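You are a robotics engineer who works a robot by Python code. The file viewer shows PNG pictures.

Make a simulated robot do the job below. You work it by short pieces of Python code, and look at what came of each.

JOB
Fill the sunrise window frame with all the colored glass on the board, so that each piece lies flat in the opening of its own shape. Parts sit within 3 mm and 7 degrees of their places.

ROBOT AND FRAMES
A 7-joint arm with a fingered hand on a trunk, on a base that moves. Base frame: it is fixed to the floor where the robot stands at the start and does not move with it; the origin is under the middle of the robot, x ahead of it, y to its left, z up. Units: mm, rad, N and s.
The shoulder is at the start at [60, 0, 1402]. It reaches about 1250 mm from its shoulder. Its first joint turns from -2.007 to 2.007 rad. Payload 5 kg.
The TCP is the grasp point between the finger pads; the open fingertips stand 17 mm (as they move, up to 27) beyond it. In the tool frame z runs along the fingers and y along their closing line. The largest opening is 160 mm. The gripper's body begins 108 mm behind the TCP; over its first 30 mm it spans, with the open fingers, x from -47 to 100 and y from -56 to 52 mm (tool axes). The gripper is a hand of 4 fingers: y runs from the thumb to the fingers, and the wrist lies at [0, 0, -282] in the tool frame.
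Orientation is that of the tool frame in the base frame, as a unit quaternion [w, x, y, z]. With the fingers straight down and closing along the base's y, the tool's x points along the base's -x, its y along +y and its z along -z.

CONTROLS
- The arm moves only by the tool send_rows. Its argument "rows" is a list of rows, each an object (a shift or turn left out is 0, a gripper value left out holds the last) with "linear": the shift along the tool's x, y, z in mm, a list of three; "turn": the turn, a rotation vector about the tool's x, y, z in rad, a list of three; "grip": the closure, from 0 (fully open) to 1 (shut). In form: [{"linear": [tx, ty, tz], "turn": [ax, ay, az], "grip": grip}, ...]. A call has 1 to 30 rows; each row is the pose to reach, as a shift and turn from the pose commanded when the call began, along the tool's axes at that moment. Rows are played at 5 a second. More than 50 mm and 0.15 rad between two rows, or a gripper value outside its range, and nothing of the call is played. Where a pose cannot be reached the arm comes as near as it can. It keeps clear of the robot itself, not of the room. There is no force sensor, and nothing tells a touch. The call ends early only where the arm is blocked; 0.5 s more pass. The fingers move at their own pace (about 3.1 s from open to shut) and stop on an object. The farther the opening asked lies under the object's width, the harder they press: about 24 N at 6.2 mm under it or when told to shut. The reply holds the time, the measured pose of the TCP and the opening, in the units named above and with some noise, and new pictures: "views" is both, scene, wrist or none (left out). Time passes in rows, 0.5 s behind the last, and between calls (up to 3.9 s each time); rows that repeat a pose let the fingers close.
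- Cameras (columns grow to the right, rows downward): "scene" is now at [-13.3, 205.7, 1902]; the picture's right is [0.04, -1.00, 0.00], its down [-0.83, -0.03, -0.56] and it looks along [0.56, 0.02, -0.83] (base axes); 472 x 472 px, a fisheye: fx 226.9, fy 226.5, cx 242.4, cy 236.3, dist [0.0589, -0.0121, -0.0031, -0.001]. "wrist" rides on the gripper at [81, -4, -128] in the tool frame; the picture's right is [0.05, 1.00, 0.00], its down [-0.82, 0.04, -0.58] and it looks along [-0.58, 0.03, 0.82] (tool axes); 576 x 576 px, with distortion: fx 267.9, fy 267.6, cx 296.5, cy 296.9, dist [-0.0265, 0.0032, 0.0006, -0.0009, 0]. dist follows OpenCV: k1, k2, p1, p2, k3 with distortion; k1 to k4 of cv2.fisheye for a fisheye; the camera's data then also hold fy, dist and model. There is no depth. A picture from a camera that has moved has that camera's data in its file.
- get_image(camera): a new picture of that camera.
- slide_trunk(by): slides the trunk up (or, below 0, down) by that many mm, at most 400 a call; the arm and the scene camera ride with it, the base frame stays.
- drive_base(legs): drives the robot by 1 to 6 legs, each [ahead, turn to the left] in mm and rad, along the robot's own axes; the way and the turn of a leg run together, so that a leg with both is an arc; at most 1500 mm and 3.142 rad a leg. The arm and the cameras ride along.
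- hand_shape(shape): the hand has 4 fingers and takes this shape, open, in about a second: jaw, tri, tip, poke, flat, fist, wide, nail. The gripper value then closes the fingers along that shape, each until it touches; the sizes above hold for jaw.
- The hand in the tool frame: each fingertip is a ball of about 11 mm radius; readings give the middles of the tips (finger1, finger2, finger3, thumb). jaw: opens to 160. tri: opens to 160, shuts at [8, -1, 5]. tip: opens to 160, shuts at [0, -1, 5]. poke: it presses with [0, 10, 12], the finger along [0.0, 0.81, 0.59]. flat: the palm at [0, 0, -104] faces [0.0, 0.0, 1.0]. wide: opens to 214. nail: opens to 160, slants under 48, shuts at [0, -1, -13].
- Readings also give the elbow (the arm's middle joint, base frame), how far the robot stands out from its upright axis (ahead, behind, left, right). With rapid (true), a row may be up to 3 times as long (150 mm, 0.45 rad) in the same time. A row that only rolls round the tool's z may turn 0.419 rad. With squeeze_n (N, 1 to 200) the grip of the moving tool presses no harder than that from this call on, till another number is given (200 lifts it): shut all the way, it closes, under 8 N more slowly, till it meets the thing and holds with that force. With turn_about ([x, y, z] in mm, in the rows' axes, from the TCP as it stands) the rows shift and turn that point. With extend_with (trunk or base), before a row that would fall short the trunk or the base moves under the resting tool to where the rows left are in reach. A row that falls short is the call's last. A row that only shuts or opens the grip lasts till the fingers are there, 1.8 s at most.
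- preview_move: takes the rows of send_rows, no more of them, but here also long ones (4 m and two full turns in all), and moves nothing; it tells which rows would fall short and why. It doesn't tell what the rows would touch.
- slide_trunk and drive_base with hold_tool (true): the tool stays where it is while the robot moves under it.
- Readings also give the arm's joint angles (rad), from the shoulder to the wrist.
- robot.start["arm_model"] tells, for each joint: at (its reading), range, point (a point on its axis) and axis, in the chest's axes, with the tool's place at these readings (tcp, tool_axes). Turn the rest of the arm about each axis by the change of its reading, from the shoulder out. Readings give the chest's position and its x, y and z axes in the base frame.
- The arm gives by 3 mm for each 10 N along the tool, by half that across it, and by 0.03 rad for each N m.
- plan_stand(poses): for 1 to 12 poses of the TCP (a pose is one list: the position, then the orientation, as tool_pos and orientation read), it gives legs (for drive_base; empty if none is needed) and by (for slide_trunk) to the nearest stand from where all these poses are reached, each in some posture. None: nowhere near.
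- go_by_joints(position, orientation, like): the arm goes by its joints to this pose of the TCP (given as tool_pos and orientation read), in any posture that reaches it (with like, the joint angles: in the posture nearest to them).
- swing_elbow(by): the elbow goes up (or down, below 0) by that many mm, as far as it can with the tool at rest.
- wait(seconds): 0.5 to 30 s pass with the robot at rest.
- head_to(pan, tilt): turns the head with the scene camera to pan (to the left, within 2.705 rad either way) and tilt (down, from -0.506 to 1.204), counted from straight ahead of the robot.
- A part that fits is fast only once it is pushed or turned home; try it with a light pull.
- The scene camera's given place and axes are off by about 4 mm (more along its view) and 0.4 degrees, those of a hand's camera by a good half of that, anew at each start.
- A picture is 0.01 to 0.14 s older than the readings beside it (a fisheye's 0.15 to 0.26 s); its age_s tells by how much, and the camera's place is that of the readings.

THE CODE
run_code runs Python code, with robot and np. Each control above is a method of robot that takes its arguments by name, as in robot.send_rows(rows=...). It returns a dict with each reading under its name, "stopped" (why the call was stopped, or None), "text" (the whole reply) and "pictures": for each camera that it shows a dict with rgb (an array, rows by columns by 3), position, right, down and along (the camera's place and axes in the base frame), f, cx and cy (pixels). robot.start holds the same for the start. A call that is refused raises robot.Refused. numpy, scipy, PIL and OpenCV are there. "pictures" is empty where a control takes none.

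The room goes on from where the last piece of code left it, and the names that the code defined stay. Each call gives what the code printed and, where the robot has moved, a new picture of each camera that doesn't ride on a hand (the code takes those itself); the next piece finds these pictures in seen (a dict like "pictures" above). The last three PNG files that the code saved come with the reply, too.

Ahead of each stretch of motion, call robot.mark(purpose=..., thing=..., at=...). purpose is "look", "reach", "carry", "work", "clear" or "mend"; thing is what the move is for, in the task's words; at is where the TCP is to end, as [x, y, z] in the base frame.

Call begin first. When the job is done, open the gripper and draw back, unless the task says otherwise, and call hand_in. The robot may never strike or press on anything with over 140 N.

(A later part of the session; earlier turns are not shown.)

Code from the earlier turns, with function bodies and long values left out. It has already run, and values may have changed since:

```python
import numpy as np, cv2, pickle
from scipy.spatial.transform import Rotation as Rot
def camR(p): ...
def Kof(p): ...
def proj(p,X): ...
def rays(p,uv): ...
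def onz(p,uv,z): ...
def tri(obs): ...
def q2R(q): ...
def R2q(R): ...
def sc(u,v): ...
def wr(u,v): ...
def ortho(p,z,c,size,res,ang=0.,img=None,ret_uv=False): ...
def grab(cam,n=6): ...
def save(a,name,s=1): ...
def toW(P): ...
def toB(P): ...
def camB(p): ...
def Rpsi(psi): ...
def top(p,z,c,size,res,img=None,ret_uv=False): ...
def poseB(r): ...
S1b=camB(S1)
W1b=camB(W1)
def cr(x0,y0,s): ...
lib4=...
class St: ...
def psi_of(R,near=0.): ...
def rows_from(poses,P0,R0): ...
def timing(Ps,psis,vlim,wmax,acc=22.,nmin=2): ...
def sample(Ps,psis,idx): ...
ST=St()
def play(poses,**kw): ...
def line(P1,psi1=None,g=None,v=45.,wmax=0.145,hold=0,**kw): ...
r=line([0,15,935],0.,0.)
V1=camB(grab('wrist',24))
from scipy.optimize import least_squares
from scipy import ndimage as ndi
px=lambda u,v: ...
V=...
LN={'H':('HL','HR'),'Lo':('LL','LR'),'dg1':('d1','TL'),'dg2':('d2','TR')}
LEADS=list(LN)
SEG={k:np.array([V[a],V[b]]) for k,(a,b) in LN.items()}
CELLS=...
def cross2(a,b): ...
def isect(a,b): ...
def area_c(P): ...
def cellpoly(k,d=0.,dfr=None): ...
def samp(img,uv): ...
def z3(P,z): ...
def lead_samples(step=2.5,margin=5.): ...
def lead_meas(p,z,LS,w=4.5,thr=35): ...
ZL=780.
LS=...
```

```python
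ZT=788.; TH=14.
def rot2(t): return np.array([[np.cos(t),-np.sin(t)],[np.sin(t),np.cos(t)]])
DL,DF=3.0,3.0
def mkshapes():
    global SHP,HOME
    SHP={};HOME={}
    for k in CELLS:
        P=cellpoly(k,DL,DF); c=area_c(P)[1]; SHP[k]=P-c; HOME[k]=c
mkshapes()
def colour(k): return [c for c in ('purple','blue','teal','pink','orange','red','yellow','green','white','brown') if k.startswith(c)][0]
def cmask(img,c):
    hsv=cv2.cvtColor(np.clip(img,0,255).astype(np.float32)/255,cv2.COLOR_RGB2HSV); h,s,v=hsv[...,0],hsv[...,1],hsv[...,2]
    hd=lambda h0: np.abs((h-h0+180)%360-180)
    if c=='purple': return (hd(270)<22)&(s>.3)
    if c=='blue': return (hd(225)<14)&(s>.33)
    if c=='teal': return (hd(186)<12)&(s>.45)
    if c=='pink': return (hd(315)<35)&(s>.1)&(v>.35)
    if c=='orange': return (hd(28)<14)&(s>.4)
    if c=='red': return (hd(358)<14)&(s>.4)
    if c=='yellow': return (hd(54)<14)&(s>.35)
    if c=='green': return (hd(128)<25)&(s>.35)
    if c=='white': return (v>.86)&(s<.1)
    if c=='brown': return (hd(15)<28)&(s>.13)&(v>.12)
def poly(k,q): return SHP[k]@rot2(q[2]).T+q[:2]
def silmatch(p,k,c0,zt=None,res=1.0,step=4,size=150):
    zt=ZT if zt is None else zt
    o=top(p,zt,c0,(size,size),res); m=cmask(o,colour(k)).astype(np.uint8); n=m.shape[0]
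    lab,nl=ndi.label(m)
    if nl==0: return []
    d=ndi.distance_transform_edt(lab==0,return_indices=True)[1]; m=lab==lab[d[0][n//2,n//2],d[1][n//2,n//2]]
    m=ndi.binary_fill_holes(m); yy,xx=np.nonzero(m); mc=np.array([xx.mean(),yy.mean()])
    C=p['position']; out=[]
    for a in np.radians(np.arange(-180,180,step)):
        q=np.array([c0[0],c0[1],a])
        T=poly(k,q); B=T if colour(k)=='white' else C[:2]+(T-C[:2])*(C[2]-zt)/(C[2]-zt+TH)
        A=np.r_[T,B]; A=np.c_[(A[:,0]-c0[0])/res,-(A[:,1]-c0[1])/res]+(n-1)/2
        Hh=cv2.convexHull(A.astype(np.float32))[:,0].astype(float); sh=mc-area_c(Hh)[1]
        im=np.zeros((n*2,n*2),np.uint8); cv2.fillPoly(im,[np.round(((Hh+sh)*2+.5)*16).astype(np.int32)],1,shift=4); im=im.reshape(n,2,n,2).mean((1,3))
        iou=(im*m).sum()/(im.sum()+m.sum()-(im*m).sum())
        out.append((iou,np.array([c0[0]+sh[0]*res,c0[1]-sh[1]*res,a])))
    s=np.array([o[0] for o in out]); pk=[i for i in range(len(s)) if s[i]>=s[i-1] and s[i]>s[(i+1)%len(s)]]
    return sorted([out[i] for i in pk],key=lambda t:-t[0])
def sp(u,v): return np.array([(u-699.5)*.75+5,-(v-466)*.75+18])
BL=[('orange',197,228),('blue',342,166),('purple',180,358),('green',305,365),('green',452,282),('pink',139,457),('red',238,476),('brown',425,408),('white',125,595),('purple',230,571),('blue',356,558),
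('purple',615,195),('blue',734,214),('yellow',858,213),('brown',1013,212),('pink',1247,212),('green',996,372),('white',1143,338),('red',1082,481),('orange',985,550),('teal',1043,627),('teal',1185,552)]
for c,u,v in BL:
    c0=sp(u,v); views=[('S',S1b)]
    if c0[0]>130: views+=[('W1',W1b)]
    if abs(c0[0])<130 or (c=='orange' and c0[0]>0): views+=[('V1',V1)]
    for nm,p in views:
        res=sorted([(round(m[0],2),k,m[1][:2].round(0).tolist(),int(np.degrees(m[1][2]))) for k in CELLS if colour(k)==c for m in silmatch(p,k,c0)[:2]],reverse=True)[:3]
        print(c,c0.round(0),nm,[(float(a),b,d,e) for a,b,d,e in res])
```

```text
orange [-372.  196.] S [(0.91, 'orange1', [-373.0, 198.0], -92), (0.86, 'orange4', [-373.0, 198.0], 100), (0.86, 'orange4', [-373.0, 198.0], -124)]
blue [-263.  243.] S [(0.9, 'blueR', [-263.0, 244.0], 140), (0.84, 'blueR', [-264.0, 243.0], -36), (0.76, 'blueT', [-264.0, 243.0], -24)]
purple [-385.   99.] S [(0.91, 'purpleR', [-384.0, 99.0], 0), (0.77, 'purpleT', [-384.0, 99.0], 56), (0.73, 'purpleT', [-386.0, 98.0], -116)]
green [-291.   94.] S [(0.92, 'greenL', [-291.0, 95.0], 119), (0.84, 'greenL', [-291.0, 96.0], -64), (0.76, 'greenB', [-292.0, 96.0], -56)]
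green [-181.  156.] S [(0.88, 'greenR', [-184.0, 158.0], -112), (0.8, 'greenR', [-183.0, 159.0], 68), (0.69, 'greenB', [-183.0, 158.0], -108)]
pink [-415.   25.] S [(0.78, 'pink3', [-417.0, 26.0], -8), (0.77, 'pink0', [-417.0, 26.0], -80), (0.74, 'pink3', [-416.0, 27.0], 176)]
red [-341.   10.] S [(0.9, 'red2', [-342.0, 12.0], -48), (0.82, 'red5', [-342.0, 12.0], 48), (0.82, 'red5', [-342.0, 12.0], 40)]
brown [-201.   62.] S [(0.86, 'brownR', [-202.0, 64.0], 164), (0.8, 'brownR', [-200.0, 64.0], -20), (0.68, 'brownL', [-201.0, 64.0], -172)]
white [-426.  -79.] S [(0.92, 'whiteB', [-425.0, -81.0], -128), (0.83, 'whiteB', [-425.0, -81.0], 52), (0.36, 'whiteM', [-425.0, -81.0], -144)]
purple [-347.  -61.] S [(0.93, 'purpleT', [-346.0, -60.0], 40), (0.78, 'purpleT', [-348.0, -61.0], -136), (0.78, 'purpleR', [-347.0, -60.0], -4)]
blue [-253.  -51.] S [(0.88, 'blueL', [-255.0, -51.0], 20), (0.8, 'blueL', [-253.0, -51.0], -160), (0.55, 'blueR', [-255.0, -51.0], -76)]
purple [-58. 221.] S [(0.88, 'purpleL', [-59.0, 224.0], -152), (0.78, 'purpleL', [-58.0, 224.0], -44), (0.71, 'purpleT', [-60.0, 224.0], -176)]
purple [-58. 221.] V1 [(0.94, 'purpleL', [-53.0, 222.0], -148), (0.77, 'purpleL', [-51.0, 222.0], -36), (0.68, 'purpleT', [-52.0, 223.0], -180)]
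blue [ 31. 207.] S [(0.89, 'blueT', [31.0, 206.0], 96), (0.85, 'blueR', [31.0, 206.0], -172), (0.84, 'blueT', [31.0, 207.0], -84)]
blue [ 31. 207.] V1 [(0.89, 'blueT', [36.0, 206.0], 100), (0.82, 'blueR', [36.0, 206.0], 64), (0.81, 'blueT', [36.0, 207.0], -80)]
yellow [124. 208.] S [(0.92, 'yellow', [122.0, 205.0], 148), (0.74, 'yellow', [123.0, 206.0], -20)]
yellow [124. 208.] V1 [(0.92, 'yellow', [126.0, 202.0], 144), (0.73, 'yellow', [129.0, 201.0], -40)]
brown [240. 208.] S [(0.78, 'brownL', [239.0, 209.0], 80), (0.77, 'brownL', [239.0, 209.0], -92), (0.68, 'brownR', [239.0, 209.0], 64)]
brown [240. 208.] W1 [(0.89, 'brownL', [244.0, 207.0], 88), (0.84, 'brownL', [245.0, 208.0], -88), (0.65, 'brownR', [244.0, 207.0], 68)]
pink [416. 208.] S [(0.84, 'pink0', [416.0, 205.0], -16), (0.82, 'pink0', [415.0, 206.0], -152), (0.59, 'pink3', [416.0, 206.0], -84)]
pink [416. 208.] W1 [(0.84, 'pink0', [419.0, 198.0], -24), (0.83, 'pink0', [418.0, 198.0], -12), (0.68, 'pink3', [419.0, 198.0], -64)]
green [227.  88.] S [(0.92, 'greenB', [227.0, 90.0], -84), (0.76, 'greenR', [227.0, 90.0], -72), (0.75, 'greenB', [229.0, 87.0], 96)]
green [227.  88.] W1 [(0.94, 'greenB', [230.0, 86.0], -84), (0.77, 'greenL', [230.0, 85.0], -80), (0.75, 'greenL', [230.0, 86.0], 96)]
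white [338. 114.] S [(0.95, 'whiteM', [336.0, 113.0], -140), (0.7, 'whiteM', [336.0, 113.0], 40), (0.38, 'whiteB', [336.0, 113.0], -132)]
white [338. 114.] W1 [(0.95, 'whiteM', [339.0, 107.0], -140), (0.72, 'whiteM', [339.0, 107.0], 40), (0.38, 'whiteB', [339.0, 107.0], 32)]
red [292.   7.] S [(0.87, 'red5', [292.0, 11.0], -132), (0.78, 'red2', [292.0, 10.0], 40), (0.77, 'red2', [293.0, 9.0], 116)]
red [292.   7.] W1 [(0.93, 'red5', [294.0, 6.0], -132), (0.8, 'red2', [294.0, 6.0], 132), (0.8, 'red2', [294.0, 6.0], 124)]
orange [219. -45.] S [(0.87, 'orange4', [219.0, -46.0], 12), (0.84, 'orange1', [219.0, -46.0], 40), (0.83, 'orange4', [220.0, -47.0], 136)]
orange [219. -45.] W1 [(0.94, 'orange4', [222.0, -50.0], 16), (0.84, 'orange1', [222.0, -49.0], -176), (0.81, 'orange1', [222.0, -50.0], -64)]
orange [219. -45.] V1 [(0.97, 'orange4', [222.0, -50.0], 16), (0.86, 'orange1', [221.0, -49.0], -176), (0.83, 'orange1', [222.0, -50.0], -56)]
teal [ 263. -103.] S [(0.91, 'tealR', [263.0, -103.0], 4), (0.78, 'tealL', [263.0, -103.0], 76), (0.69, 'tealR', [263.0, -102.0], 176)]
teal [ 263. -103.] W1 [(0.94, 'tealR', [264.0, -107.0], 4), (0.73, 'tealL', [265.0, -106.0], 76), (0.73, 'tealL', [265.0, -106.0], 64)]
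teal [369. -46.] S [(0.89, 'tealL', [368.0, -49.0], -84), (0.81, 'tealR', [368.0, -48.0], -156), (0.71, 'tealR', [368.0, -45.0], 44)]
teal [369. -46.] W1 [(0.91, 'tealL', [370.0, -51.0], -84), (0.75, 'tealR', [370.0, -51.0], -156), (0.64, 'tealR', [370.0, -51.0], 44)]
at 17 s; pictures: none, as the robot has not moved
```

```python
Q={k:np.array([x,y,np.radians(a)]) for k,(x,y,a) in dict(orange1=(-369,195,-92),blueR=(-259,241,140),purpleR=(-380,96,0),greenL=(-287,92,119),greenR=(-180,155,-112),pink3=(-413,23,-8),red2=(-338,9,-48),brownR=(-198,61,164),whiteB=(-421,-84,-128),purpleT=(-342,-63,40),blueL=(-251,-54,20),
 purpleL=(-53,222,-148),blueT=(36,206,100),yellow=(126,202,144),brownL=(244,207,88),pink0=(419,198,-18),greenB=(230,86,-84),whiteM=(339,107,-140),red5=(294,6,-132),orange4=(222,-50,16),tealR=(264,-107,4),tealL=(370,-51,-84)).items()}
def edge_meas(p,T3,B3,w,step=1.5,occ=None,sides=True,marg=2.5,thr=5.):
    """T3,B3: top and bottom corners (n,3, counter-clockwise). Returns rows (edge, bottom?, s, u, v, nu, nv, strength, silhouette?)"""
    n=len(T3); C=p['position']; out=[]
    up=T3[0]-B3[0]; up=up/np.linalg.norm(up)
    for i in range(n):
        a,b=T3[i],T3[(i+1)%n]; L=np.linalg.norm(b-a); nrm=np.cross(b-a,up)/L
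        s=np.arange(marg,L-marg+.01,step)/L
        if len(s)==0: continue
        s=s+(1-s[-1]-s[0])/2
        facing=(C-a)@nrm>0
        for bot in ((0,1) if facing else (0,)):
            A,B=(B3[i],B3[(i+1)%n]) if bot else (a,b)
            P=A+np.outer(s,B-A); uv=proj(p,P); t=proj(p,P+(B-A)/L*.5)-uv; t/=np.linalg.norm(t,axis=1)[:,None]
            nn=np.c_[-t[:,1],t[:,0]]; ww=w
            if facing:
                gap=np.abs(((proj(p,P+(T3[0]-B3[0])*(1 if bot else -1))-uv)*nn).sum(1)).mean()
                if gap<4.5 and (not bot or gap>1.0): 
                    if not bot or gap>1.0: continue
                if not bot and not sides: continue
                if gap>=4.5: ww=min(w,gap*.55)
            o=np.arange(-ww-.5,ww+.51,.25)
            U=uv[:,None,:]+o[None,:,None]*nn[:,None,:]
            Cc=(samp(p['rgb'],U)*2+samp(p['rgb'],U+t[:,None,:]*.8)+samp(p['rgb'],U-t[:,None,:]*.8))/4
            G=np.linalg.norm(Cc[:,4:]-Cc[:,:-4],axis=-1); oo=o[2:-2]
            for j in range(len(s)):
                if uv[j].min()<4 or uv[j].max()>571: continue
                if occ is not None and occ[int(round(uv[j,1])),int(round(uv[j,0]))]: continue
                g=G[j]; pk=[m for m in range(1,len(g)-1) if g[m]>=g[m-1] and g[m]>g[m+1] and g[m]>thr]
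                if not pk: continue
                m=max(pk,key=lambda m:g[m]*np.exp(-.5*(oo[m]/ww)**2))
                lo,hi=max(0,m-3),min(len(g),m+4); c=np.polyfit(oo[lo:hi],g[lo:hi],2)
                x=np.clip(-c[1]/2/c[0],oo[m]-.5,oo[m]+.5) if c[0]<0 else oo[m]
                out.append((i,bot,s[j],*(uv[j]+nn[j]*x),*nn[j],g[m],float(bot or not facing)))
    return np.array(out).reshape(-1,9)
def edge_res(p,T3,B3,E):
    if len(E)==0: return np.zeros(0)
    i=E[:,0].astype(int); j=(i+1)%len(T3); b=E[:,1:2]>0
    A=np.where(b,B3[i],T3[i]); B=np.where(b,B3[j],T3[j])
    return ((proj(p,A+(B-A)*E[:,2:3])-E[:,3:5])*E[:,5:7]).sum(1)
def offpoly(P,d):
    n=len(P); L=[]
    for i in range(n):
        a,b=P[i],P[(i+1)%n]; t=(b-a)/np.linalg.norm(b-a); nn=np.array([-t[1],t[0]]); L.append(np.array([a+nn*d[i],b+nn*d[i]]))
    return np.array([isect(L[i-1],L[i]) for i in range(n)])
def overlay(p,items,box=None,s=5,pad=25):
    """items: list of (T3,B3,E)"""
    if box is None:
        A=np.concatenate([proj(p,it[0]) for it in items]); box=[int(max(0,A[:,0].min()-pad)),int(max(0,A[:,1].min()-pad)),int(min(p['rgb'].shape[1],A[:,0].max()+pad)),int(min(p['rgb'].shape[0],A[:,1].max()+pad))]
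    x0,y0,x1,y1=box
    im=cv2.resize(np.clip(p['rgb'][y0:y1,x0:x1],0,255).astype(np.uint8),None,fx=s,fy=s,interpolation=cv2.INTER_CUBIC)
    f=lambda uv: np.round(((uv-[x0,y0]+.5)*s-.5)*16).astype(np.int32)
    for T3,B3,E in items:
        for X,col in ((T3,(255,255,0)),(B3,(0,255,255))):
            if X is None: continue
            D=np.concatenate([np.linspace(X[i],X[(i+1)%len(X)],6) for i in range(len(X))])
            cv2.polylines(im,[f(proj(p,D))],True,col,1,cv2.LINE_AA,4)
        if E is not None:
            for u in f(E[:,3:5]): cv2.circle(im,(int(u[0]),int(u[1])),20,(255,0,0),-1,cv2.LINE_AA,4)
    return im
def tile(ims,cols):
    h=max(i.shape[0] for i in ims); w=max(i.shape[1] for i in ims); rows=(len(ims)+cols-1)//cols
    o=np.zeros((rows*h,cols*w,3),np.uint8)
    for n,i in enumerate(ims): o[n//cols*h:n//cols*h+i.shape[0],n%cols*w:n%cols*w+i.shape[1]]=np.clip(i,0,255)
    return o
ims=[]
for k,p in [('orange4',V1),('purpleL',V1),('blueT',V1),('yellow',V1),('brownR',V1),('orange4',W1b),('tealR',W1b),('tealL',W1b),('whiteM',W1b),('greenB',W1b),('red5',W1b),('pink0',W1b)]:
    def mdl(x):
        P=offpoly(SHP[k],np.array([x[4]]*len(SHP[k])))@rot2(x[2]).T+x[:2]; return z3(P,791.),z3(P,791-x[3])
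    x=np.r_[Q[k],TH,0]
    for w in (5,3,2,1.5):
        E=edge_meas(p,*mdl(x),w)
        s=least_squares(lambda x:np.r_[edge_res(p,*mdl(x),E),(x[3]-14)*.05],x,loss='soft_l1',f_scale=.3,x_scale=[1,1,.03,1,1]); x=s.x
    rs=edge_res(p,*mdl(x),E)
    print(k,x[:2].round(1),np.degrees(x[2]).round(1),'th %.1f inset %.2f'%(x[3],x[4]+3),'rms %.2f'%rs.std(),{(CELLS[k][int(i)],int(b)):round(float(np.mean(rs[(E[:,0]==i)&(E[:,1]==b)])),1) for i,b in sorted(set(map(tuple,E[:,:2])))})
    ims.append(overlay(p,[(*mdl(x),E)],s=4,pad=10))
save(tile(ims,4),'a.png')
```

```text
orange4 [218.8 -50.1] 16.5 th 12.4 inset 2.58 rms 0.17 {('ray4', 0): 0.0, ('ray4', 1): 0.0, ('sun4', 0): -0.1, ('sun4', 1): -0.1, ('ray5', 0): 0.1, ('ring4', 0): -0.1}
purpleL [-51.5 217.1] -149.3 th 12.5 inset 2.97 rms 0.19 {('left', 0): 0.0, ('H', 0): -0.0, ('ring0', 1): 0.0, ('ray1', 0): -0.0, ('ray1', 1): 0.0}
blueT [ 35.6 201.8] 95.3 th 12.5 inset 2.81 rms 0.07 {('ray3', 0): -0.0, ('ray3', 1): 0.0, ('ring3', 0): 0.0, ('ray4', 0): 0.0}
yellow [127.9 197.9] 150.6 th 12.3 inset 2.57 rms 0.17 {('H', 0): -0.0, ('sun5', 1): 0.1, ('sun4', 0): -0.1, ('sun4', 1): -0.1, ('sun3', 0): -0.2, ('sun3', 1): -0.0, ('sun2', 0): 0.0, ('sun2', 1): 0.1, ('sun1', 0): 0.0, ('sun1', 1): -0.1}
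brownR [-195.5   60.3] 165.1 th 12.8 inset 2.51 rms 0.40 {('b3', 0): -0.0, ('b3', 1): 0.0, ('bot', 0): 0.0, ('right', 0): -0.0}
orange4 [223.1 -51.1] 17.1 th 14.0 inset 2.55 rms 0.11 {('ray4', 0): 0.0, ('sun4', 1): 0.0, ('ring4', 0): 0.0}
tealR [ 264.8 -107.3] 2.6 th 14.0 inset 2.62 rms 0.11 {('top', 0): 0.0, ('ray4', 0): 0.0, ('ring4', 0): -0.0}
tealL [556.8  27.7] -83.2 th 14.0 inset -125.83 rms 0.77 {('top', 0): 0.1, ('dg1', 0): -0.1, ('ray2', 0): -0.0}
whiteM [290.9 -40.3] -141.0 th 14.0 inset -70.36 rms 0.65 {('m1', 0): -0.0, ('Lo', 0): 0.0, ('m2', 0): 0.0}
greenB [263.1  68.8] -80.6 th 14.0 inset -26.11 rms 0.54 {('b2', 0): -0.0, ('bot', 0): 0.1, ('Lo', 0): 0.1}
red5 [292.8  22. ] -135.4 th 14.0 inset 18.25 rms 0.00 {('ring5', 0): 0.0}
pink0 [420.  218.8] -200.9 th 13.2 inset 15.01 rms 0.47 {('sun0', 0): 0.0, ('ring0', 0): 0.2, ('ring0', 1): 0.0}
at 17 s; pictures: none, as the robot has not moved
```

```python
from scipy.special import erf
PSF=1.0
def edge_meas(p,T3,B3,w,step=1.5,occ=None,marg=2.5,thr=5.,bottoms=True,vis=None):
    """rows: edge, bottom?, s, u, v, nu, nv, weight, contrast"""
    n=len(T3); C=p['position']; out=[]; img=p['rgb']
    up=T3[0]-B3[0]; up=up/np.linalg.norm(up)
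    for i in range(n):
        a,b=T3[i],T3[(i+1)%n]; L=np.linalg.norm(b-a); nrm=np.cross(b-a,up)/L
        s=np.arange(marg,L-marg+.01,step)/L
        if len(s)==0: continue
        s=s+(1-s[-1]-s[0])/2
        facing=(C-a)@nrm>0
        for bot in ((0,1) if facing else (0,)):
            A,B=(B3[i],B3[(i+1)%n]) if bot else (a,b)
            P=A+np.outer(s,B-A); uv=proj(p,P); t=proj(p,P+(B-A)/L*.5)-uv; t/=np.maximum(np.linalg.norm(t,axis=1),1e-9)[:,None]
            nn=np.c_[-t[:,1],t[:,0]]; ww=w; gap=0.
            sg=np.sign(((proj(p,P+np.cross(b-a,up)/L*.5)-uv)*nn).sum(1)); nn=nn*sg[:,None]   # outward
            if facing:
                gp=np.abs(((proj(p,P+(T3[0]-B3[0])*(1 if bot else -1))-uv)*nn).sum(1)); gap=gp.mean()
                if bot and (gap<4.5 or not bottoms): continue
                if gap>=4.5: ww=min(w,gap*.55)
            two=facing and .7<gap<4.5
            o=np.arange(-ww-(3.0 if two else .5),ww+(gap+3.0 if two else .5)+.01,.25)
            U=uv[:,None,:]+o[None,:,None]*nn[:,None,:]
            Cc=(samp(img,U)*2+samp(img,U+t[:,None,:]*.8)+samp(img,U-t[:,None,:]*.8))/4
            ok=(uv.min(1)>5)&(uv.max(1)<570)
            if occ is not None:
                for e in (0,len(o)//2,-1):
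                    ii=np.clip(np.round(U[:,e]).astype(int),0,575); ok&=~occ[ii[:,1],ii[:,0]]
            if vis is not None: ok&=vis(P)
            if two:
                xs=np.arange(-ww,ww+.01,.1); gmean=gap
                st=lambda x: .5+.5*erf((o[None,:]-x[:,None])/PSF/np.sqrt(2))
                s1_,s2_=st(xs),st(xs+gmean)
                Bm=np.stack([1-s1_,s1_-s2_,s2_],-1); reg=np.tile(np.array([[[.6,-1,0]]])*.7,(len(xs),1,1)); Bm=np.concatenate([Bm,reg],1)
                Pi=np.linalg.pinv(Bm)
                for j in np.where(ok)[0]:
                    y=np.r_[Cc[j],np.zeros((1,3))]; co=Pi@y; e=((Bm@co-y)**2).sum((1,2)); m=e.argmin()
                    con=np.linalg.norm(co[m,0]-co[m,2])
                    if m in (0,len(xs)-1) or con<thr*2.5: continue
                    out.append((i,0,s[j],*(uv[j]+nn[j]*xs[m]),*nn[j],.5,con/2.6))
                continue
            G=np.linalg.norm(Cc[:,4:]-Cc[:,:-4],axis=-1); oo=o[2:-2]
            for j in np.where(ok)[0]:
                g=G[j]; pk=np.where((g[1:-1]>=g[:-2])&(g[1:-1]>g[2:])&(g[1:-1]>thr))[0]+1
                if not len(pk): continue
                m=pk[(g[pk]*np.exp(-.5*(oo[pk]/ww)**2)).argmax()]
                lo,hi=max(0,m-3),min(len(g),m+4); c=np.polyfit(oo[lo:hi],g[lo:hi],2)
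                x=np.clip(-c[1]/2/c[0],oo[m]-.5,oo[m]+.5) if c[0]<0 else oo[m]
                out.append((i,bot,s[j],*(uv[j]+nn[j]*(x-(gap/2 if gap<4.5 else 0))),*nn[j],min(1.,g[m]/20)*(.7 if bot else 1),g[m]))
    return np.array(out).reshape(-1,9)
def darkmask(p,d=3):
    im=cv2.GaussianBlur(p['rgb'],(0,0),1); m=(im.max(-1)<85)&((im.max(-1)-im.min(-1))<22)
    m=ndi.binary_opening(m,np.ones((7,7))); return ndi.binary_dilation(m,iterations=d)
ZT=787.3; TH=12.; DL=DF=2.5; mkshapes()
ims=[]; V1['occ']=darkmask(V1); W1b['occ']=darkmask(W1b)
for k,p in [('orange4',V1),('purpleL',V1),('blueT',V1),('yellow',V1),('brownR',V1),('orange4',W1b),('tealR',W1b),('tealL',W1b),('whiteM',W1b),('greenB',W1b),('red5',W1b),('pink0',W1b),('brownL',W1b),('greenR',V1)]:
    def mdl(x):
        P=offpoly(SHP[k],np.array([x[4]]*len(SHP[k])))@rot2(x[2]).T+x[:2]; return z3(P,ZT),z3(P,ZT-x[3])
    x=np.r_[Q[k],TH,0]
    for w in (4,3,2,1.5):
        E=edge_meas(p,*mdl(x),w,occ=p['occ'])
        s=least_squares(lambda x:np.r_[edge_res(p,*mdl(x),E)*E[:,7],(x[3]-12)*.1,x[4]*.3],x,loss='soft_l1',f_scale=.3,x_scale=[1,1,.03,1,1]); x=s.x
    rs=edge_res(p,*mdl(x),E); Q[k]=x[:3].copy()
    print(k,x[:2].round(1),np.degrees(x[2]).round(1),'th %.1f inset %.2f'%(x[3],x[4]+DL),'rms %.2f'%rs.std(),{CELLS[k][int(i)]+'_'*int(b):round(float(np.median(rs[(E[:,0]==i)&(E[:,1]==b)])),1) for i,b in sorted(set(map(tuple,E[:,:2])))})
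    ims.append(overlay(p,[(*mdl(x),E)],s=4,pad=10))
save(tile(ims,4),'a.png')
```

```text
orange4 [221.8 -49.9] 16.6 th 12.6 inset 2.36 rms 0.18 {'ray4': 0.1, 'ray4_': 0.0, 'sun4': -0.1, 'sun4_': -0.2, 'ray5': 0.0, 'ring4': -0.1}
purpleL [-52.3 220.9] -149.3 th 12.7 inset 2.60 rms 0.18 {'left': -0.0, 'H': -0.0, 'ring0': -0.0, 'ray1': 0.0, 'ray1_': -0.0}
blueT [ 36.  205.4] 95.3 th 12.6 inset 2.54 rms 0.13 {'top': -0.0, 'ray3': 0.0, 'ray3_': 0.0, 'ring3': -0.0, 'ray4': 0.0}
yellow [129.5 201.6] 150.6 th 12.4 inset 2.26 rms 0.18 {'H': 0.0, 'sun5': -0.0, 'sun4': 0.2, 'sun4_': -0.0, 'sun3': -0.1, 'sun3_': 0.0, 'sun2': 0.0, 'sun2_': 0.1, 'sun1': -0.0, 'sun1_': -0.1, 'sun0': 0.0}
brownR [-198.1   62.2] 165.3 th 12.5 inset 2.02 rms 0.34 {'b3': 0.1, 'b3_': -0.0, 'bot': -0.0, 'right': 0.1, 'Lo': -0.2}
orange4 [221.9 -50.2] 16.8 th 12.0 inset 2.23 rms 0.13 {'ray4': 0.0, 'sun4': -0.1, 'ray5': 0.2, 'ring4': -0.0}
tealR [ 264.1 -106.8] 2.5 th 12.0 inset 2.33 rms 0.14 {'top': -0.0, 'ray4': -0.0, 'ring4': 0.0, 'dg2': 0.0}
tealL [369.2 -51.7] -84.6 th 12.0 inset 2.28 rms 0.23 {'top': -0.0, 'dg1': 0.0, 'ring1': -0.7, 'ray2': 0.2}
whiteM [338.9 107.5] -140.4 th 12.0 inset 1.99 rms 0.16 {'m1': -0.0, 'Lo': -0.0, 'm2': 0.1, 'H': -0.0}
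greenB [230.9  84.2] -81.4 th 12.0 inset 2.47 rms 0.42 {'b2': 0.1, 'bot': -0.1, 'b3': 0.3, 'Lo': -0.1}
red5 [294.1   4.6] -131.4 th 12.0 inset 2.55 rms 0.19 {'ray5': -0.1, 'sun5': 0.0, 'H': -0.0, 'ring5': 0.0}
pink0 [418.7 201.6] -25.3 th 12.0 inset 2.16 rms 0.09 {'H': -0.0, 'sun0': 0.1, 'ray1': -0.0, 'ring0': 0.0}
brownL [245.2 206.4] 87.7 th 12.0 inset 1.91 rms 0.32 {'b1': 0.5, 'bot': -0.1, 'b2': 0.1, 'Lo': -0.1}
greenR [-179.3  159.7] -113.2 th 13.2 inset 2.82 rms 0.19 {'m2': -0.1, 'Lo': 0.0, 'H': 0.0, 'H_': -0.0}
at 17 s; pictures: a.png
```

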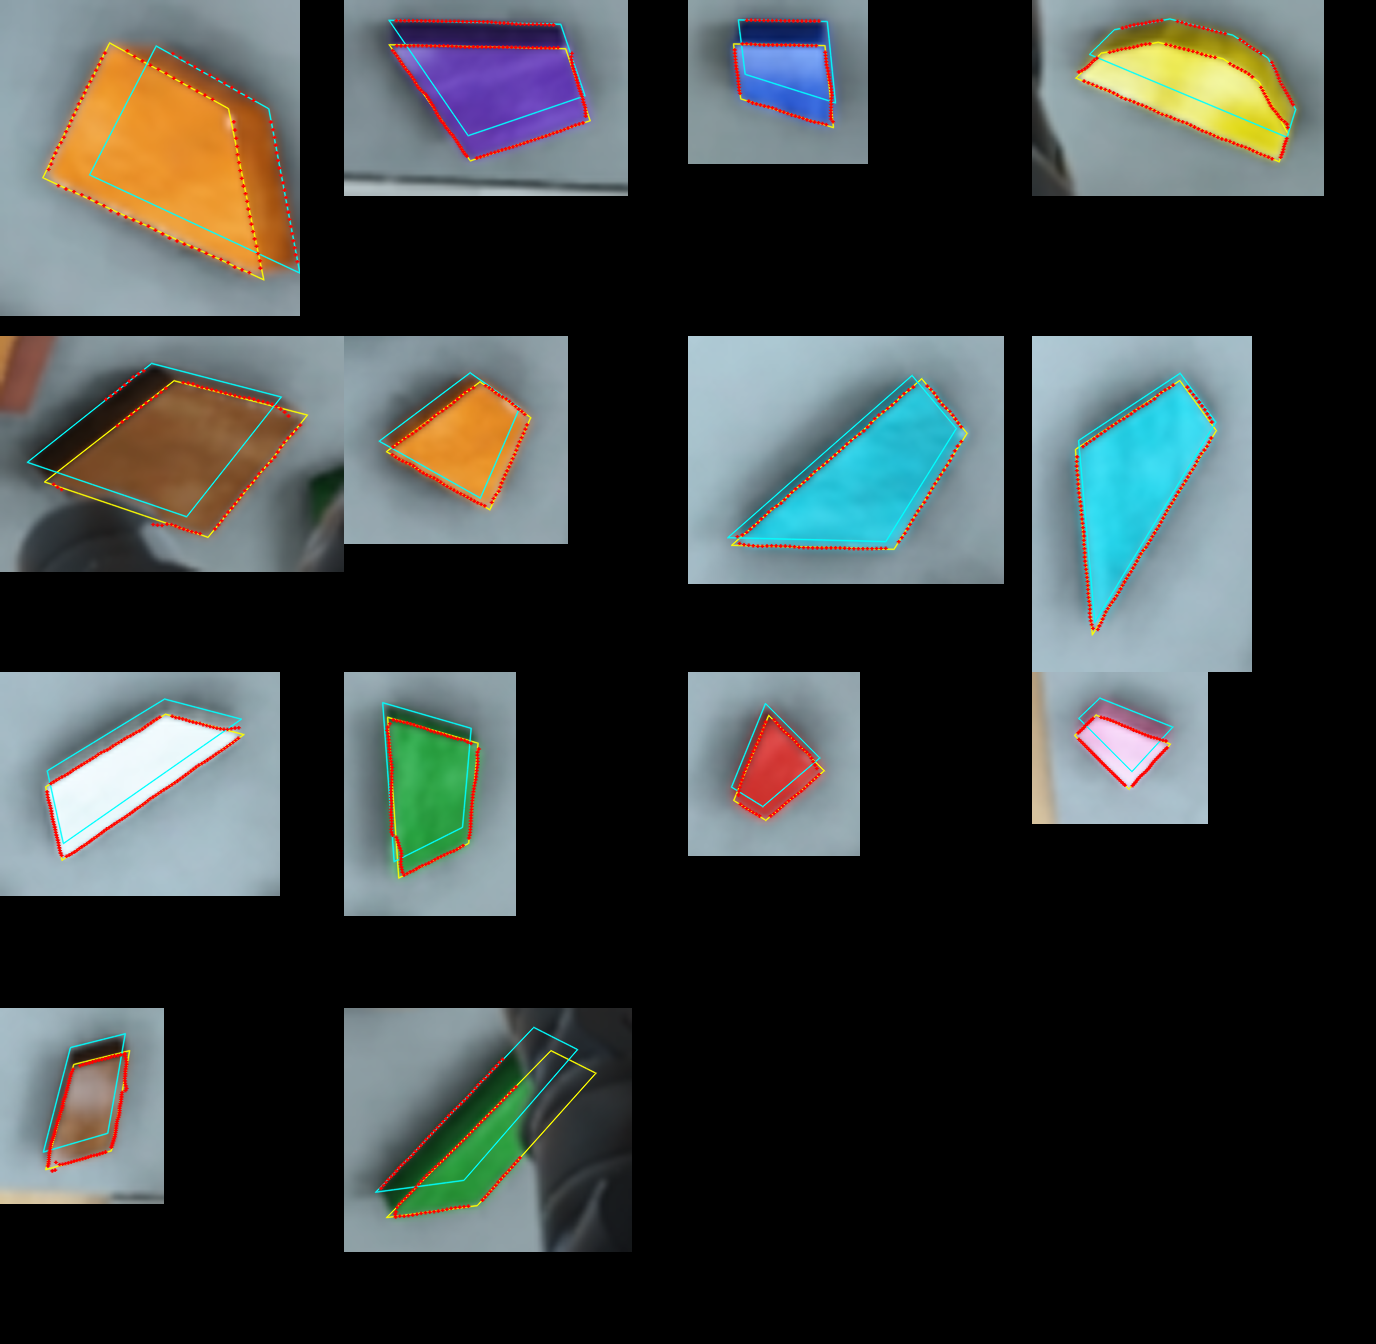

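```python
DL=DF=2.4; mkshapes(); RT=11.
def ptdist(P,X):
    """distance of points X to convex polygon P (0 inside)"""
    X=np.atleast_2d(X); A=P; D=np.roll(P,-1,0)-P
    t=np.clip(((X[:,None]-A)*D).sum(-1)/(D*D).sum(-1),0,1); d=np.linalg.norm(X[:,None]-A-t[...,None]*D,axis=-1).min(1)
    ins=(cross2(D[None],X[:,None]-A)>0).all(1); return np.where(ins,0,d)
def pinch(P,th,off,r=10.7):
    u=np.array([np.cos(th),np.sin(th)]); v=np.array([-u[1],u[0]]); o=v*off
    D=np.roll(P,-1,0)-P; L=np.linalg.norm(D,axis=1); T=D/L[:,None]; N=np.c_[T[:,1],-T[:,0]]; res=[]
    for sg in (1,-1):
        d=N@(u*sg); t=np.where(d>1e-6,(r+((P-o)*N).sum(1))/np.maximum(d,1e-6),1e9); i=t.argmin()
        c=o+u*sg*t[i]; ct=c-N[i]*r; s=(ct-P[i])@T[i]
        res.append((i,c,ct,min(s,L[i]-s),N[i]))
    (i,c1,p1,m1,n1),(j,c2,p2,m2,n2)=res
    e=(p1-p2)/np.linalg.norm(p1-p2)
    return dict(edges=(int(i),int(j)),th=th,c=(c1+c2)/2,balls=np.array([c1,c2]),w=np.linalg.norm(c1-c2)-2*r,marg=min(m1,m2),ang=np.degrees(max(np.arccos(np.clip(n1@e,-1,1)),np.arccos(np.clip(-n2@e,-1,1)))),com=abs(cross2(e,p1)))
GR={}
for k,P in SHP.items():
    best={}
    for th in np.radians(np.arange(0,180,1.)):
        for off in np.arange(-10,10.1,.5):
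            g=pinch(P,th,off)
            if g['marg']<3.5 or g['ang']>21 or g['com']>4: continue
            g['cost']=(g['ang']/12)**2+(g['com']/1.5)**2+(max(0,8-g['marg'])/2.5)**2+(g['w']/70)**2
            key=tuple(sorted(g['edges']))
            if key not in best or g['cost']<best[key]['cost']: best[key]=g
    GR[k]=sorted(best.values(),key=lambda g:g['cost'])
    for g in GR[k]:
        u=np.array([np.cos(g['th']),np.sin(g['th'])]); X=np.r_[g['balls'],g['balls']+np.array([u,-u])*4]+HOME[k]
        g['nb']=[j for j in SHP if j!=k and ptdist(SHP[j]+HOME[j],X).min()<11.5]
        g['fr']=bool((np.abs(X[:,0]-2.2).max()>125-9) or (np.abs(X[:,1]+1.6).max()>90-9))
        X=(np.r_[g['balls'],g['balls']+np.array([u,-u])*8])@rot2(Q[k][2]).T+Q[k][:2]
        g['pk']={j:round(float(ptdist(poly(j,Q[j]),X).min()-11),0) for j in SHP if j!=k and ptdist(poly(j,Q[j]),X).min()<20}
        print(k,[CELLS[k][e] for e in g['edges']],'th %.0f w %.0f ang %.0f com %.1f marg %.0f cost %.1f'%(np.degrees(g['th']),g['w'],g['ang'],g['com'],g['marg'],g['cost']),g['nb'],'frame' if g['fr'] else '',g['pk'])
```

```text
purpleL ['left', 'ring0'] th 175 w 53 ang 4 com 0.2 marg 13 cost 0.7 ['pink0', 'orange1'] frame {}
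purpleL ['ray1', 'H'] th 75 w 54 ang 15 com 0.2 marg 17 cost 2.2 ['blueL', 'greenL']  {}
blueL ['dg1', 'ray1'] th 58 w 20 ang 3 com 0.1 marg 29 cost 0.1 ['purpleL', 'tealL']  {}
tealL ['top', 'dg1'] th 72 w 32 ang 17 com 0.1 marg 9 cost 2.3 ['blueL'] frame {}
tealL ['ray2', 'dg1'] th 39 w 35 ang 18 com 0.9 marg 6 cost 3.4 ['blueL', 'purpleT'] frame {}
purpleT ['top', 'ring2'] th 91 w 33 ang 2 com 0.1 marg 16 cost 0.3 ['red2'] frame {}
purpleT ['ray3', 'ray2'] th 12 w 50 ang 17 com 0.0 marg 9 cost 2.5 ['tealL', 'blueT']  {}
blueT ['top', 'ring3'] th 88 w 32 ang 1 com 0.2 marg 9 cost 0.2 ['pink3', 'orange4'] frame {'purpleL': 4.0}
blueT ['ray3', 'ray4'] th 165 w 33 ang 12 com 0.1 marg 11 cost 1.3 ['purpleT', 'tealR']  {}
tealR ['ray4', 'dg2'] th 142 w 33 ang 11 com 0.0 marg 8 cost 1.1 ['blueT', 'purpleR'] frame {'orange4': 6.0}
purpleR ['dg2', 'ray5'] th 124 w 29 ang 8 com 0.1 marg 13 cost 0.6 ['tealR', 'blueR'] frame {}
blueR ['ring5', 'right'] th 179 w 34 ang 1 com 0.1 marg 12 cost 0.2 ['orange4', 'red5'] frame {}
blueR ['ray5', 'H'] th 103 w 41 ang 14 com 0.0 marg 10 cost 1.7 ['purpleR', 'greenR']  {}
pink0 ['ring0', 'sun0'] th 167 w 38 ang 5 com 0.0 marg 8 cost 0.5 ['purpleL', 'yellow', 'whiteM']  {}
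pink0 ['ray1', 'H'] th 75 w 28 ang 15 com 0.2 marg 15 cost 1.7 ['orange1', 'greenL']  {}
orange1 ['ring1', 'sun1'] th 131 w 37 ang 7 com 0.0 marg 7 cost 0.7 ['blueL', 'tealL', 'yellow']  {}
orange1 ['ray2', 'ray1'] th 45 w 29 ang 16 com 0.1 marg 13 cost 2.1 ['purpleT', 'pink0', 'red2']  {}
red2 ['ring2', 'sun2'] th 98 w 29 ang 5 com 0.1 marg 8 cost 0.4 ['purpleT', 'yellow']  {}
red2 ['ray3', 'ray2'] th 12 w 28 ang 17 com 0.0 marg 10 cost 2.2 ['orange1', 'pink3']  {}
pink3 ['ray3', 'ray4'] th 165 w 19 ang 12 com 0.1 marg 10 cost 1.1 ['red2', 'orange4']  {}
pink3 ['ring3', 'sun3'] th 78 w 29 ang 13 com 0.4 marg 6 cost 1.9 ['blueT', 'yellow']  {'purpleR': 8.0}
orange4 ['ring4', 'sun4'] th 47 w 33 ang 2 com 0.2 marg 10 cost 0.3 ['tealR', 'purpleR', 'yellow']  {}
orange4 ['ray4', 'ray5'] th 135 w 34 ang 19 com 0.1 marg 14 cost 2.8 ['pink3', 'red5']  {'tealR': 7.0}
red5 ['ring5', 'sun5'] th 8 w 31 ang 10 com 0.4 marg 7 cost 1.2 ['blueR', 'yellow', 'greenR']  {}
red5 ['ray5', 'H'] th 103 w 23 ang 14 com 0.0 marg 11 cost 1.5 ['orange4', 'greenR']  {}
yellow ['sun2', 'H'] th 99 w 35 ang 12 com 0.7 marg 7 cost 1.7 ['red2', 'whiteM']  {}
yellow ['sun3', 'H'] th 75 w 36 ang 19 com 0.6 marg 6 cost 3.6 ['red2', 'pink3', 'whiteM']  {}
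yellow ['sun0', 'sun5'] th 178 w 70 ang 13 com 3.3 marg 4 cost 10.3 ['pink0', 'orange1', 'orange4', 'red5']  {}
greenL ['H', 'Lo'] th 92 w 39 ang 3 com 0.0 marg 30 cost 0.4 ['purpleL', 'whiteB', 'brownL']  {}
greenL ['left', 'm1'] th 165 w 75 ang 14 com 0.1 marg 9 cost 2.6 ['whiteM', 'brownL'] frame {}
whiteM ['H', 'Lo'] th 92 w 31 ang 3 com 0.0 marg 29 cost 0.3 ['yellow', 'brownL', 'greenB']  {}
greenR ['H', 'Lo'] th 92 w 24 ang 3 com 0.0 marg 26 cost 0.2 ['blueR', 'red5', 'brownR']  {}
greenR ['right', 'm2'] th 16 w 67 ang 21 com 3.5 marg 4 cost 12.5 ['whiteM', 'greenB'] frame {}
whiteB ['Lo', 'bot'] th 92 w 21 ang 3 com 0.0 marg 17 cost 0.2 ['greenL'] frame {}
whiteB ['b1', 'left'] th 10 w 43 ang 15 com 0.7 marg 7 cost 2.3 ['greenL', 'brownL'] frame {}
brownL ['Lo', 'bot'] th 92 w 27 ang 3 com 0.0 marg 25 cost 0.2 ['greenL', 'whiteM'] frame {}
brownL ['b2', 'b1'] th 15 w 63 ang 17 com 0.5 marg 7 cost 3.1 ['whiteM', 'whiteB', 'greenB'] frame {}
greenB ['Lo', 'bot'] th 92 w 33 ang 3 com 0.0 marg 24 cost 0.3 ['whiteM'] frame {}
brownR ['Lo', 'bot'] th 92 w 39 ang 3 com 0.0 marg 16 cost 0.4 ['greenR'] frame {}
brownR ['b3', 'right'] th 168 w 49 ang 11 com 0.1 marg 14 cost 1.4 ['greenB'] frame {'greenL': 3.0}
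at 17 s; pictures: none, as the robot has not moved
```

```python
import random, math
KEYS=list(SHP)
def plancost(order,placed=()):
    done=set(placed); tot=0; ch={}
    for k in order:
        best=None
        for gi,g in enumerate(GR[k]):
            hi=any(j in done for j in g['nb'])
            c=g['cost']*1.0+(2.5+(g['ang']/8)**2 if hi else 0)+sum(max(0,8-d)*.6 for j,d in g['pk'].items() if j not in done)
            if best is None or c<best[0]: best=(c,gi,hi)
        tot+=best[0]; ch[k]=best[1:]; done.add(k)
    return tot,ch
def j7est(P,psi): return -1.39-psi-1.1*np.arctan2(P[0]-9,P[1]+509)
def hand_pts(P,psi):
    R=Rpsi(psi); T=np.array([[30,135,-12],[-30,135,-12],[45,125,-50],[-45,125,-50],[0,-75,-50],[0,-85,-100],[110,30,-128],[110,-30,-128],[-50,60,-100],[-50,-60,-100]])
    return np.r_[P[:2],783]+T@R.T
def cardgap(P,psi):
    X=hand_pts(P,psi); dy=(285+(X[:,2]-775)*.577-X[:,1])*.866; dx=np.abs(X[:,0])-210
    return np.where(dx>0,np.hypot(np.maximum(dy,0),dx),dy).min()
def yawopts(k,gi):
    g=GR[k][gi]; Pp=rot2(Q[k][2])@g['c']+Q[k][:2]; Ph=g['c']+HOME[k]; out=[]
    for m in range(-3,3):
        ph=g['th']+m*np.pi
        if abs(j7est(Ph,ph))>2.75: continue
        for n in (-1,0,1):
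            pp=ph+Q[k][2]+n*2*np.pi
            if abs(j7est(Pp,pp))>2.75 or cardgap(Pp,pp)<25: continue
            out.append((pp,ph))
    return out
YO={(k,gi):yawopts(k,gi) for k in GR for gi in range(len(GR[k]))}
def yawdp(order,ch,psi0):
    st=[(0,psi0,[])]
    for k in order:
        new=[]
        for pp,ph in YO[k,ch[k][0]]:
            c,_,path=min(st,key=lambda s:s[0]+abs(s[1]-pp)+.15*(s[1]-pp)**2)
            d=abs(_-pp); e=abs(pp-ph); new.append((c+d+.15*d*d+e+.15*e*e,ph,path+[(pp,ph)]))
        if not new: return 1e3,None
        st=new
    b=min(st,key=lambda s:s[0]); return b[0],b[2]
def anneal(order,psi0,placed=(),N=25000,seed=0,first=None):
    rnd=random.Random(seed)
    def f(o):
        c,ch=plancost(o,placed); y,path=yawdp(o,ch,psi0)
        return c+.35*y+(first(o) if first else 0)
    cur=list(order); fc=f(cur); best=(fc,cur)
    for it in range(N):
        T=2.0*(0.03/2.0)**(it/N); o=list(cur); x=o.pop(rnd.randrange(len(o))); o.insert(rnd.randrange(len(o)+1),x); fo=f(o)
        if fo<fc or rnd.random()<math.exp((fc-fo)/T):
            cur,fc=o,fo
            if fc<best[0]: best=(fc,cur)
    return best
seen_w={'orange4','purpleL','blueT','yellow','brownR','tealR','tealL','whiteM','greenB','red5','pink0','brownL','greenR'}
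import time; t0=time.time()
res=[anneal(KEYS,0.,N=15000,seed=s,first=lambda o:0 if o[0] in ('brownR','greenB','orange4') else 3) for s in range(3)]
print([round(r_[0],1) for r_ in res],time.time()-t0)
ORDER=min(res)[1]; c,CH=plancost(ORDER); y,YP=yawdp(ORDER,CH,0.)
for k,(pp,ph) in zip(ORDER,YP):
    g=GR[k][CH[k][0]]; print(k,[CELLS[k][e] for e in g['edges']],'ang %.0f'%g['ang'],'HIGH' if CH[k][1] else 'low','pick %.0f place %.0f'%(np.degrees(pp),np.degrees(ph)))
```

```text
[np.float64(384.5), np.float64(384.5), np.float64(385.5)] 7.513039588928223
Traceback (most recent call last):
  File "code17", line 59, in <module>
    for k,(pp,ph) in zip(ORDER,YP):
                     ~~~^^^^^^^^^^
TypeError: 'NoneType' object is not iterable
at 17 s; pictures: none, as the robot has not moved
```

```python
for key,v in YO.items():
    k,gi=key; g=GR[k][gi]; Pp=rot2(Q[k][2])@g['c']+Q[k][:2]
    print(key,[tuple(np.degrees(x).round().astype(int).tolist()) for x in v],[round(cardgap(Pp,g['th']+Q[k][2]+m*np.pi)) for m in (0,1)])
```

```text
('purpleL', 0) [(26, -185)] [49, -8]
('purpleL', 1) [] [-55, 21]
('blueL', 0) [(-102, -122), (78, 58)] [261, 189]
('tealL', 0) [(-193, -108), (-13, 72)] [251, 303]
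('tealL', 1) [(-226, -141), (-46, 39)] [222, 299]
('purpleT', 0) [(-49, -89)] [296, 285]
('purpleT', 1) [(-128, -168), (52, 12)] [291, 215]
('blueT', 0) [(3, -92)] [40, 60]
('blueT', 1) [] [-40, 35]
('tealR', 0) [(-215, -218), (-35, -38)] [327, 260]
('purpleR', 0) [(-56, -56)] [186, 219]
('blueR', 0) [(-41, -181)] [66, 18]
('blueR', 1) [] [-44, 15]
('pink0', 0) [(-218, -193), (-38, -13)] [164, 91]
('pink0', 1) [(-130, -105)] [186, 147]
('orange1', 0) [(39, -229), (-141, -49)] [123, 52]
('orange1', 1) [(-47, 45)] [165, 118]
('red2', 0) [(-130, -82)] [234, 158]
('red2', 1) [(-36, 12)] [269, 235]
('pink3', 0) [(-23, -15)] [256, 293]
('pink3', 1) [(-110, -102)] [265, 189]
('orange4', 0) [(-116, -133)] [266, 190]
('orange4', 1) [(-208, -225), (-28, -45)] [267, 225]
('red5', 0) [(-123, 8)] [192, 240]
('red5', 1) [(-208, -77)] [172, 239]
('yellow', 0) [] [-34, 43]
('yellow', 1) [(46, -105)] [-19, 55]
('yellow', 2) [(-211, -2)] [-2, 44]
('greenL', 0) [(31, -88)] [94, 162]
('greenL', 1) [(-76, -195), (104, -15)] [97, 163]
('whiteM', 0) [(-228, -88)] [87, 157]
('greenR', 0) [(-201, -88)] [94, 78]
('greenR', 1) [(83, -164)] [3, 76]
('whiteB', 0) [(-36, 92)] [381, 341]
('whiteB', 1) [(62, -170), (-118, 10)] [266, 339]
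('brownL', 0) [(0, -88)] [41, 52]
('brownL', 1) [(-257, 15)] [40, -29]
('greenB', 0) [(-169, -88)] [180, 146]
('brownR', 0) [(77, -88)] [84, 159]
('brownR', 1) [(-27, -192), (-207, -12)] [161, 165]
at 17 s; pictures: none, as the robot has not moved
```

```python
def yawopts(k,gi,lim=2.88):
    g=GR[k][gi]; Pp=rot2(Q[k][2])@g['c']+Q[k][:2]; Ph=g['c']+HOME[k]; out=[]
    for m in range(-3,3):
        ph=g['th']+m*np.pi
        if abs(j7est(Ph,ph))>lim: continue
        for n in (-1,0,1):
            pp=ph+Q[k][2]+n*2*np.pi
            if abs(j7est(Pp,pp))>lim or cardgap(Pp,pp)<25: continue
            out.append((pp,ph))
    return out
YO={(k,gi):yawopts(k,gi) for k in GR for gi in range(len(GR[k]))}
for (k,gi),v in YO.items():
    if not v: GR[k][gi]['cost']+=100
res=[anneal(KEYS,0.,N=15000,seed=s,first=lambda o:0 if o[0] in ('brownR','greenB','orange4') else 3) for s in range(4)]
print([round(r_[0],1) for r_ in res])
ORDER=min(res)[1]; c,CH=plancost(ORDER); y,YP=yawdp(ORDER,CH,0.)
for k,(pp,ph) in zip(ORDER,YP):
    g=GR[k][CH[k][0]]; print(k,[CELLS[k][e] for e in g['edges']],'ang %.0f'%g['ang'],'HIGH' if CH[k][1] else 'low','pick %.0f place %.0f'%(np.degrees(pp),np.degrees(ph)))
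```

```text
[np.float64(55.8), np.float64(56.5), np.float64(56.1), np.float64(55.8)]
brownR ['Lo', 'bot'] ang 3 low pick 77 place -88
red5 ['ring5', 'sun5'] ang 10 low pick -123 place 8
purpleL ['left', 'ring0'] ang 4 low pick 26 place -185
greenR ['H', 'Lo'] ang 3 HIGH pick -201 place -88
blueT ['top', 'ring3'] ang 1 low pick 3 place -92
pink0 ['ray1', 'H'] ang 15 low pick -130 place -105
greenB ['Lo', 'bot'] ang 3 low pick -169 place -88
pink3 ['ray3', 'ray4'] ang 12 low pick -23 place -15
brownL ['Lo', 'bot'] ang 3 low pick -0 place -88
purpleT ['top', 'ring2'] ang 2 low pick -49 place -89
orange4 ['ring4', 'sun4'] ang 2 low pick -116 place -133
orange1 ['ring1', 'sun1'] ang 7 low pick -141 place -49
tealL ['top', 'dg1'] ang 17 low pick -13 place 72
yellow ['sun2', 'H'] ang 12 low pick 70 place -81
purpleR ['dg2', 'ray5'] ang 8 low pick -56 place -56
tealR ['ray4', 'dg2'] ang 11 HIGH pick -35 place -38
whiteB ['Lo', 'bot'] ang 3 low pick -36 place 92
blueL ['dg1', 'ray1'] ang 3 HIGH pick 78 place 58
greenL ['H', 'Lo'] ang 3 HIGH pick 31 place -88
red2 ['ring2', 'sun2'] ang 5 HIGH pick -130 place -82
blueR ['ring5', 'right'] ang 1 HIGH pick -41 place -181
whiteM ['H', 'Lo'] ang 3 HIGH pick -228 place -88
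at 17 s; pictures: none, as the robot has not moved
```

```python
ZC=838.
def gripof(o): return float(np.clip(1-o/160.,0,1))
def transit_poses(P1,psi1,g=None,zc=ZC,wmax=0.30,v=46.,g_after=None,P0=None,psi0=None,slow=10.):
    P0=ST.P.copy() if P0 is None else np.asarray(P0,float); psi0=ST.psi if psi0 is None else psi0; P1=np.asarray(P1,float)
    a=np.r_[P0[:2],max(zc,P0[2])]; b=np.r_[P1[:2],max(zc,P1[2])]
    K=np.array([np.r_[P0,psi0*120],np.r_[a,psi0*120],np.r_[b,psi1*120],np.r_[P1,psi1*120]])
    d=np.r_[0,np.cumsum(np.linalg.norm(np.diff(K,axis=0),axis=1)+1e-6)]; n=max(int(d[-1]/.5),60); s=np.linspace(0,d[-1],n)
    D=np.stack([np.interp(s,d,K[:,j]) for j in range(4)],1)
    sg=min(9./(d[-1]/n),n/9); m=min(int(4*sg)+1,n-1)
    Dp=np.r_[2*D[0]-D[m:0:-1],D,2*D[-1]-D[-2:-m-2:-1]]; D=ndi.gaussian_filter1d(Dp,sg,axis=0)[m:-m]; D[0]=K[0]; D[-1]=K[-1]
    Ps,ps=D[:,:3],D[:,3]/120
    vl=np.interp(Ps[:,2],[805,zc-8,zc-2],[slow,20,v])
    P,p=sample(Ps,ps,timing(Ps,ps,vl,wmax))
    return [(x,Rpsi(y),(g if (g_after is None or x[2]>g_after or i>len(P)//2) else None)) for i,(x,y) in enumerate(zip(P,p))]
def check(poses):
    r=robot.preview_move(rows=rows_from(poses[:30],ST.P,ST.R)); return r
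def bias(n=3): return np.mean([l[2] for l in ST.log[-n:]],0)
def grasp_of(k,q=None):
    q=Q[k] if q is None else q; g=GR[k][CH[k][0]]
    return rot2(q[2])@g['c']+q[:2],g
PLAN={k:yp for k,yp in zip(ORDER,YP)}
k='brownR'; c,g=grasp_of(k)
poses=transit_poses(np.r_[c,832]-bias(),PLAN[k][0],gripof(g['w']+16))
print(len(poses),check(poses)['text'])
robot.mark(purpose='reach',thing='brown glass piece for the lower right corner',at=toW(np.r_[c,794]).tolist())
try: r=play(poses)
except robot.Refused as e:
    print('refused',e); r=play(transit_poses(np.r_[c,832]-bias(),PLAN[k][0],gripof(g['w']+16),wmax=.145))
print(r['text'])
def look(n=10):
    p=camB(grab('wrist',n)); p['occ']=darkmask(p); p['r']=ST.r; p['cmdP']=ST.P.copy(); p['cmdR']=ST.R.copy(); VIEWS.append(p); return p
VIEWS=[]
V2=look(); save(V2['rgb'],'a.png',2)
Pm,Rm=poseB(r); print(Rm.T@(V2['position']-Pm),(camR(V2)@Rm).round(4))
```

```text
9 every row is in reach
fingertips at the last pose, as now bent (base frame): [[786.0, 317.0, 844.0], [829.0, 327.0, 826.0], [817.0, 369.0, 844.0], [985.0, 232.0, 828.0]]
refused row 3 steps farther than a row can; nothing moved
t 20.0 n 13 P [-199.5   62.3  831.6] psi 77.3 err [-0.4  1.  -0.8] [-2.  4.  3.] open 56.4 j7 -2.059 stop None
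t: 20.0
tool_pos: [906.7, 280.0, 831.6]
orientation: [0.001, -0.493, 0.87, 0.002]
opening: 56.4
shape: tip
fingertips: [[29.5, 123.3, -14.8], [0.6, 38.3, 5.6], [-30.2, 124.3, -14.8], [-0.7, -41.3, 4.1]]
joint angles: [0.106, 0.764, 0.585, 1.915, -0.637, 0.648, -2.059]
elbow: [622.6, 110.6, 1457.4]
joints allow a turn about the tool's z of: [6.283, -1.396]
trunk travel left (down, up): [-476.0, 514.0]
robot x, y, heading: [216.9, 265.3, -0.326]
stands out: [737.0, 310.0, 354.0, 350.0]
chest position: [225.3, 287.7, 1124.3]
chest axes: [[0.9468, -0.3219, -0.0001], [0.3218, 0.9466, -0.0212], [0.0069, 0.02, 0.9998]]
head pan, tilt: [0.037, 0.986]
[  81.59013355   -3.37774598 -128.01258118] [[ 0.0525  0.9986 -0.0013]
 [-0.8153  0.0421 -0.5775]
 [-0.5767  0.0314  0.8164]]
at 20 s; pictures: scene, a.png
```

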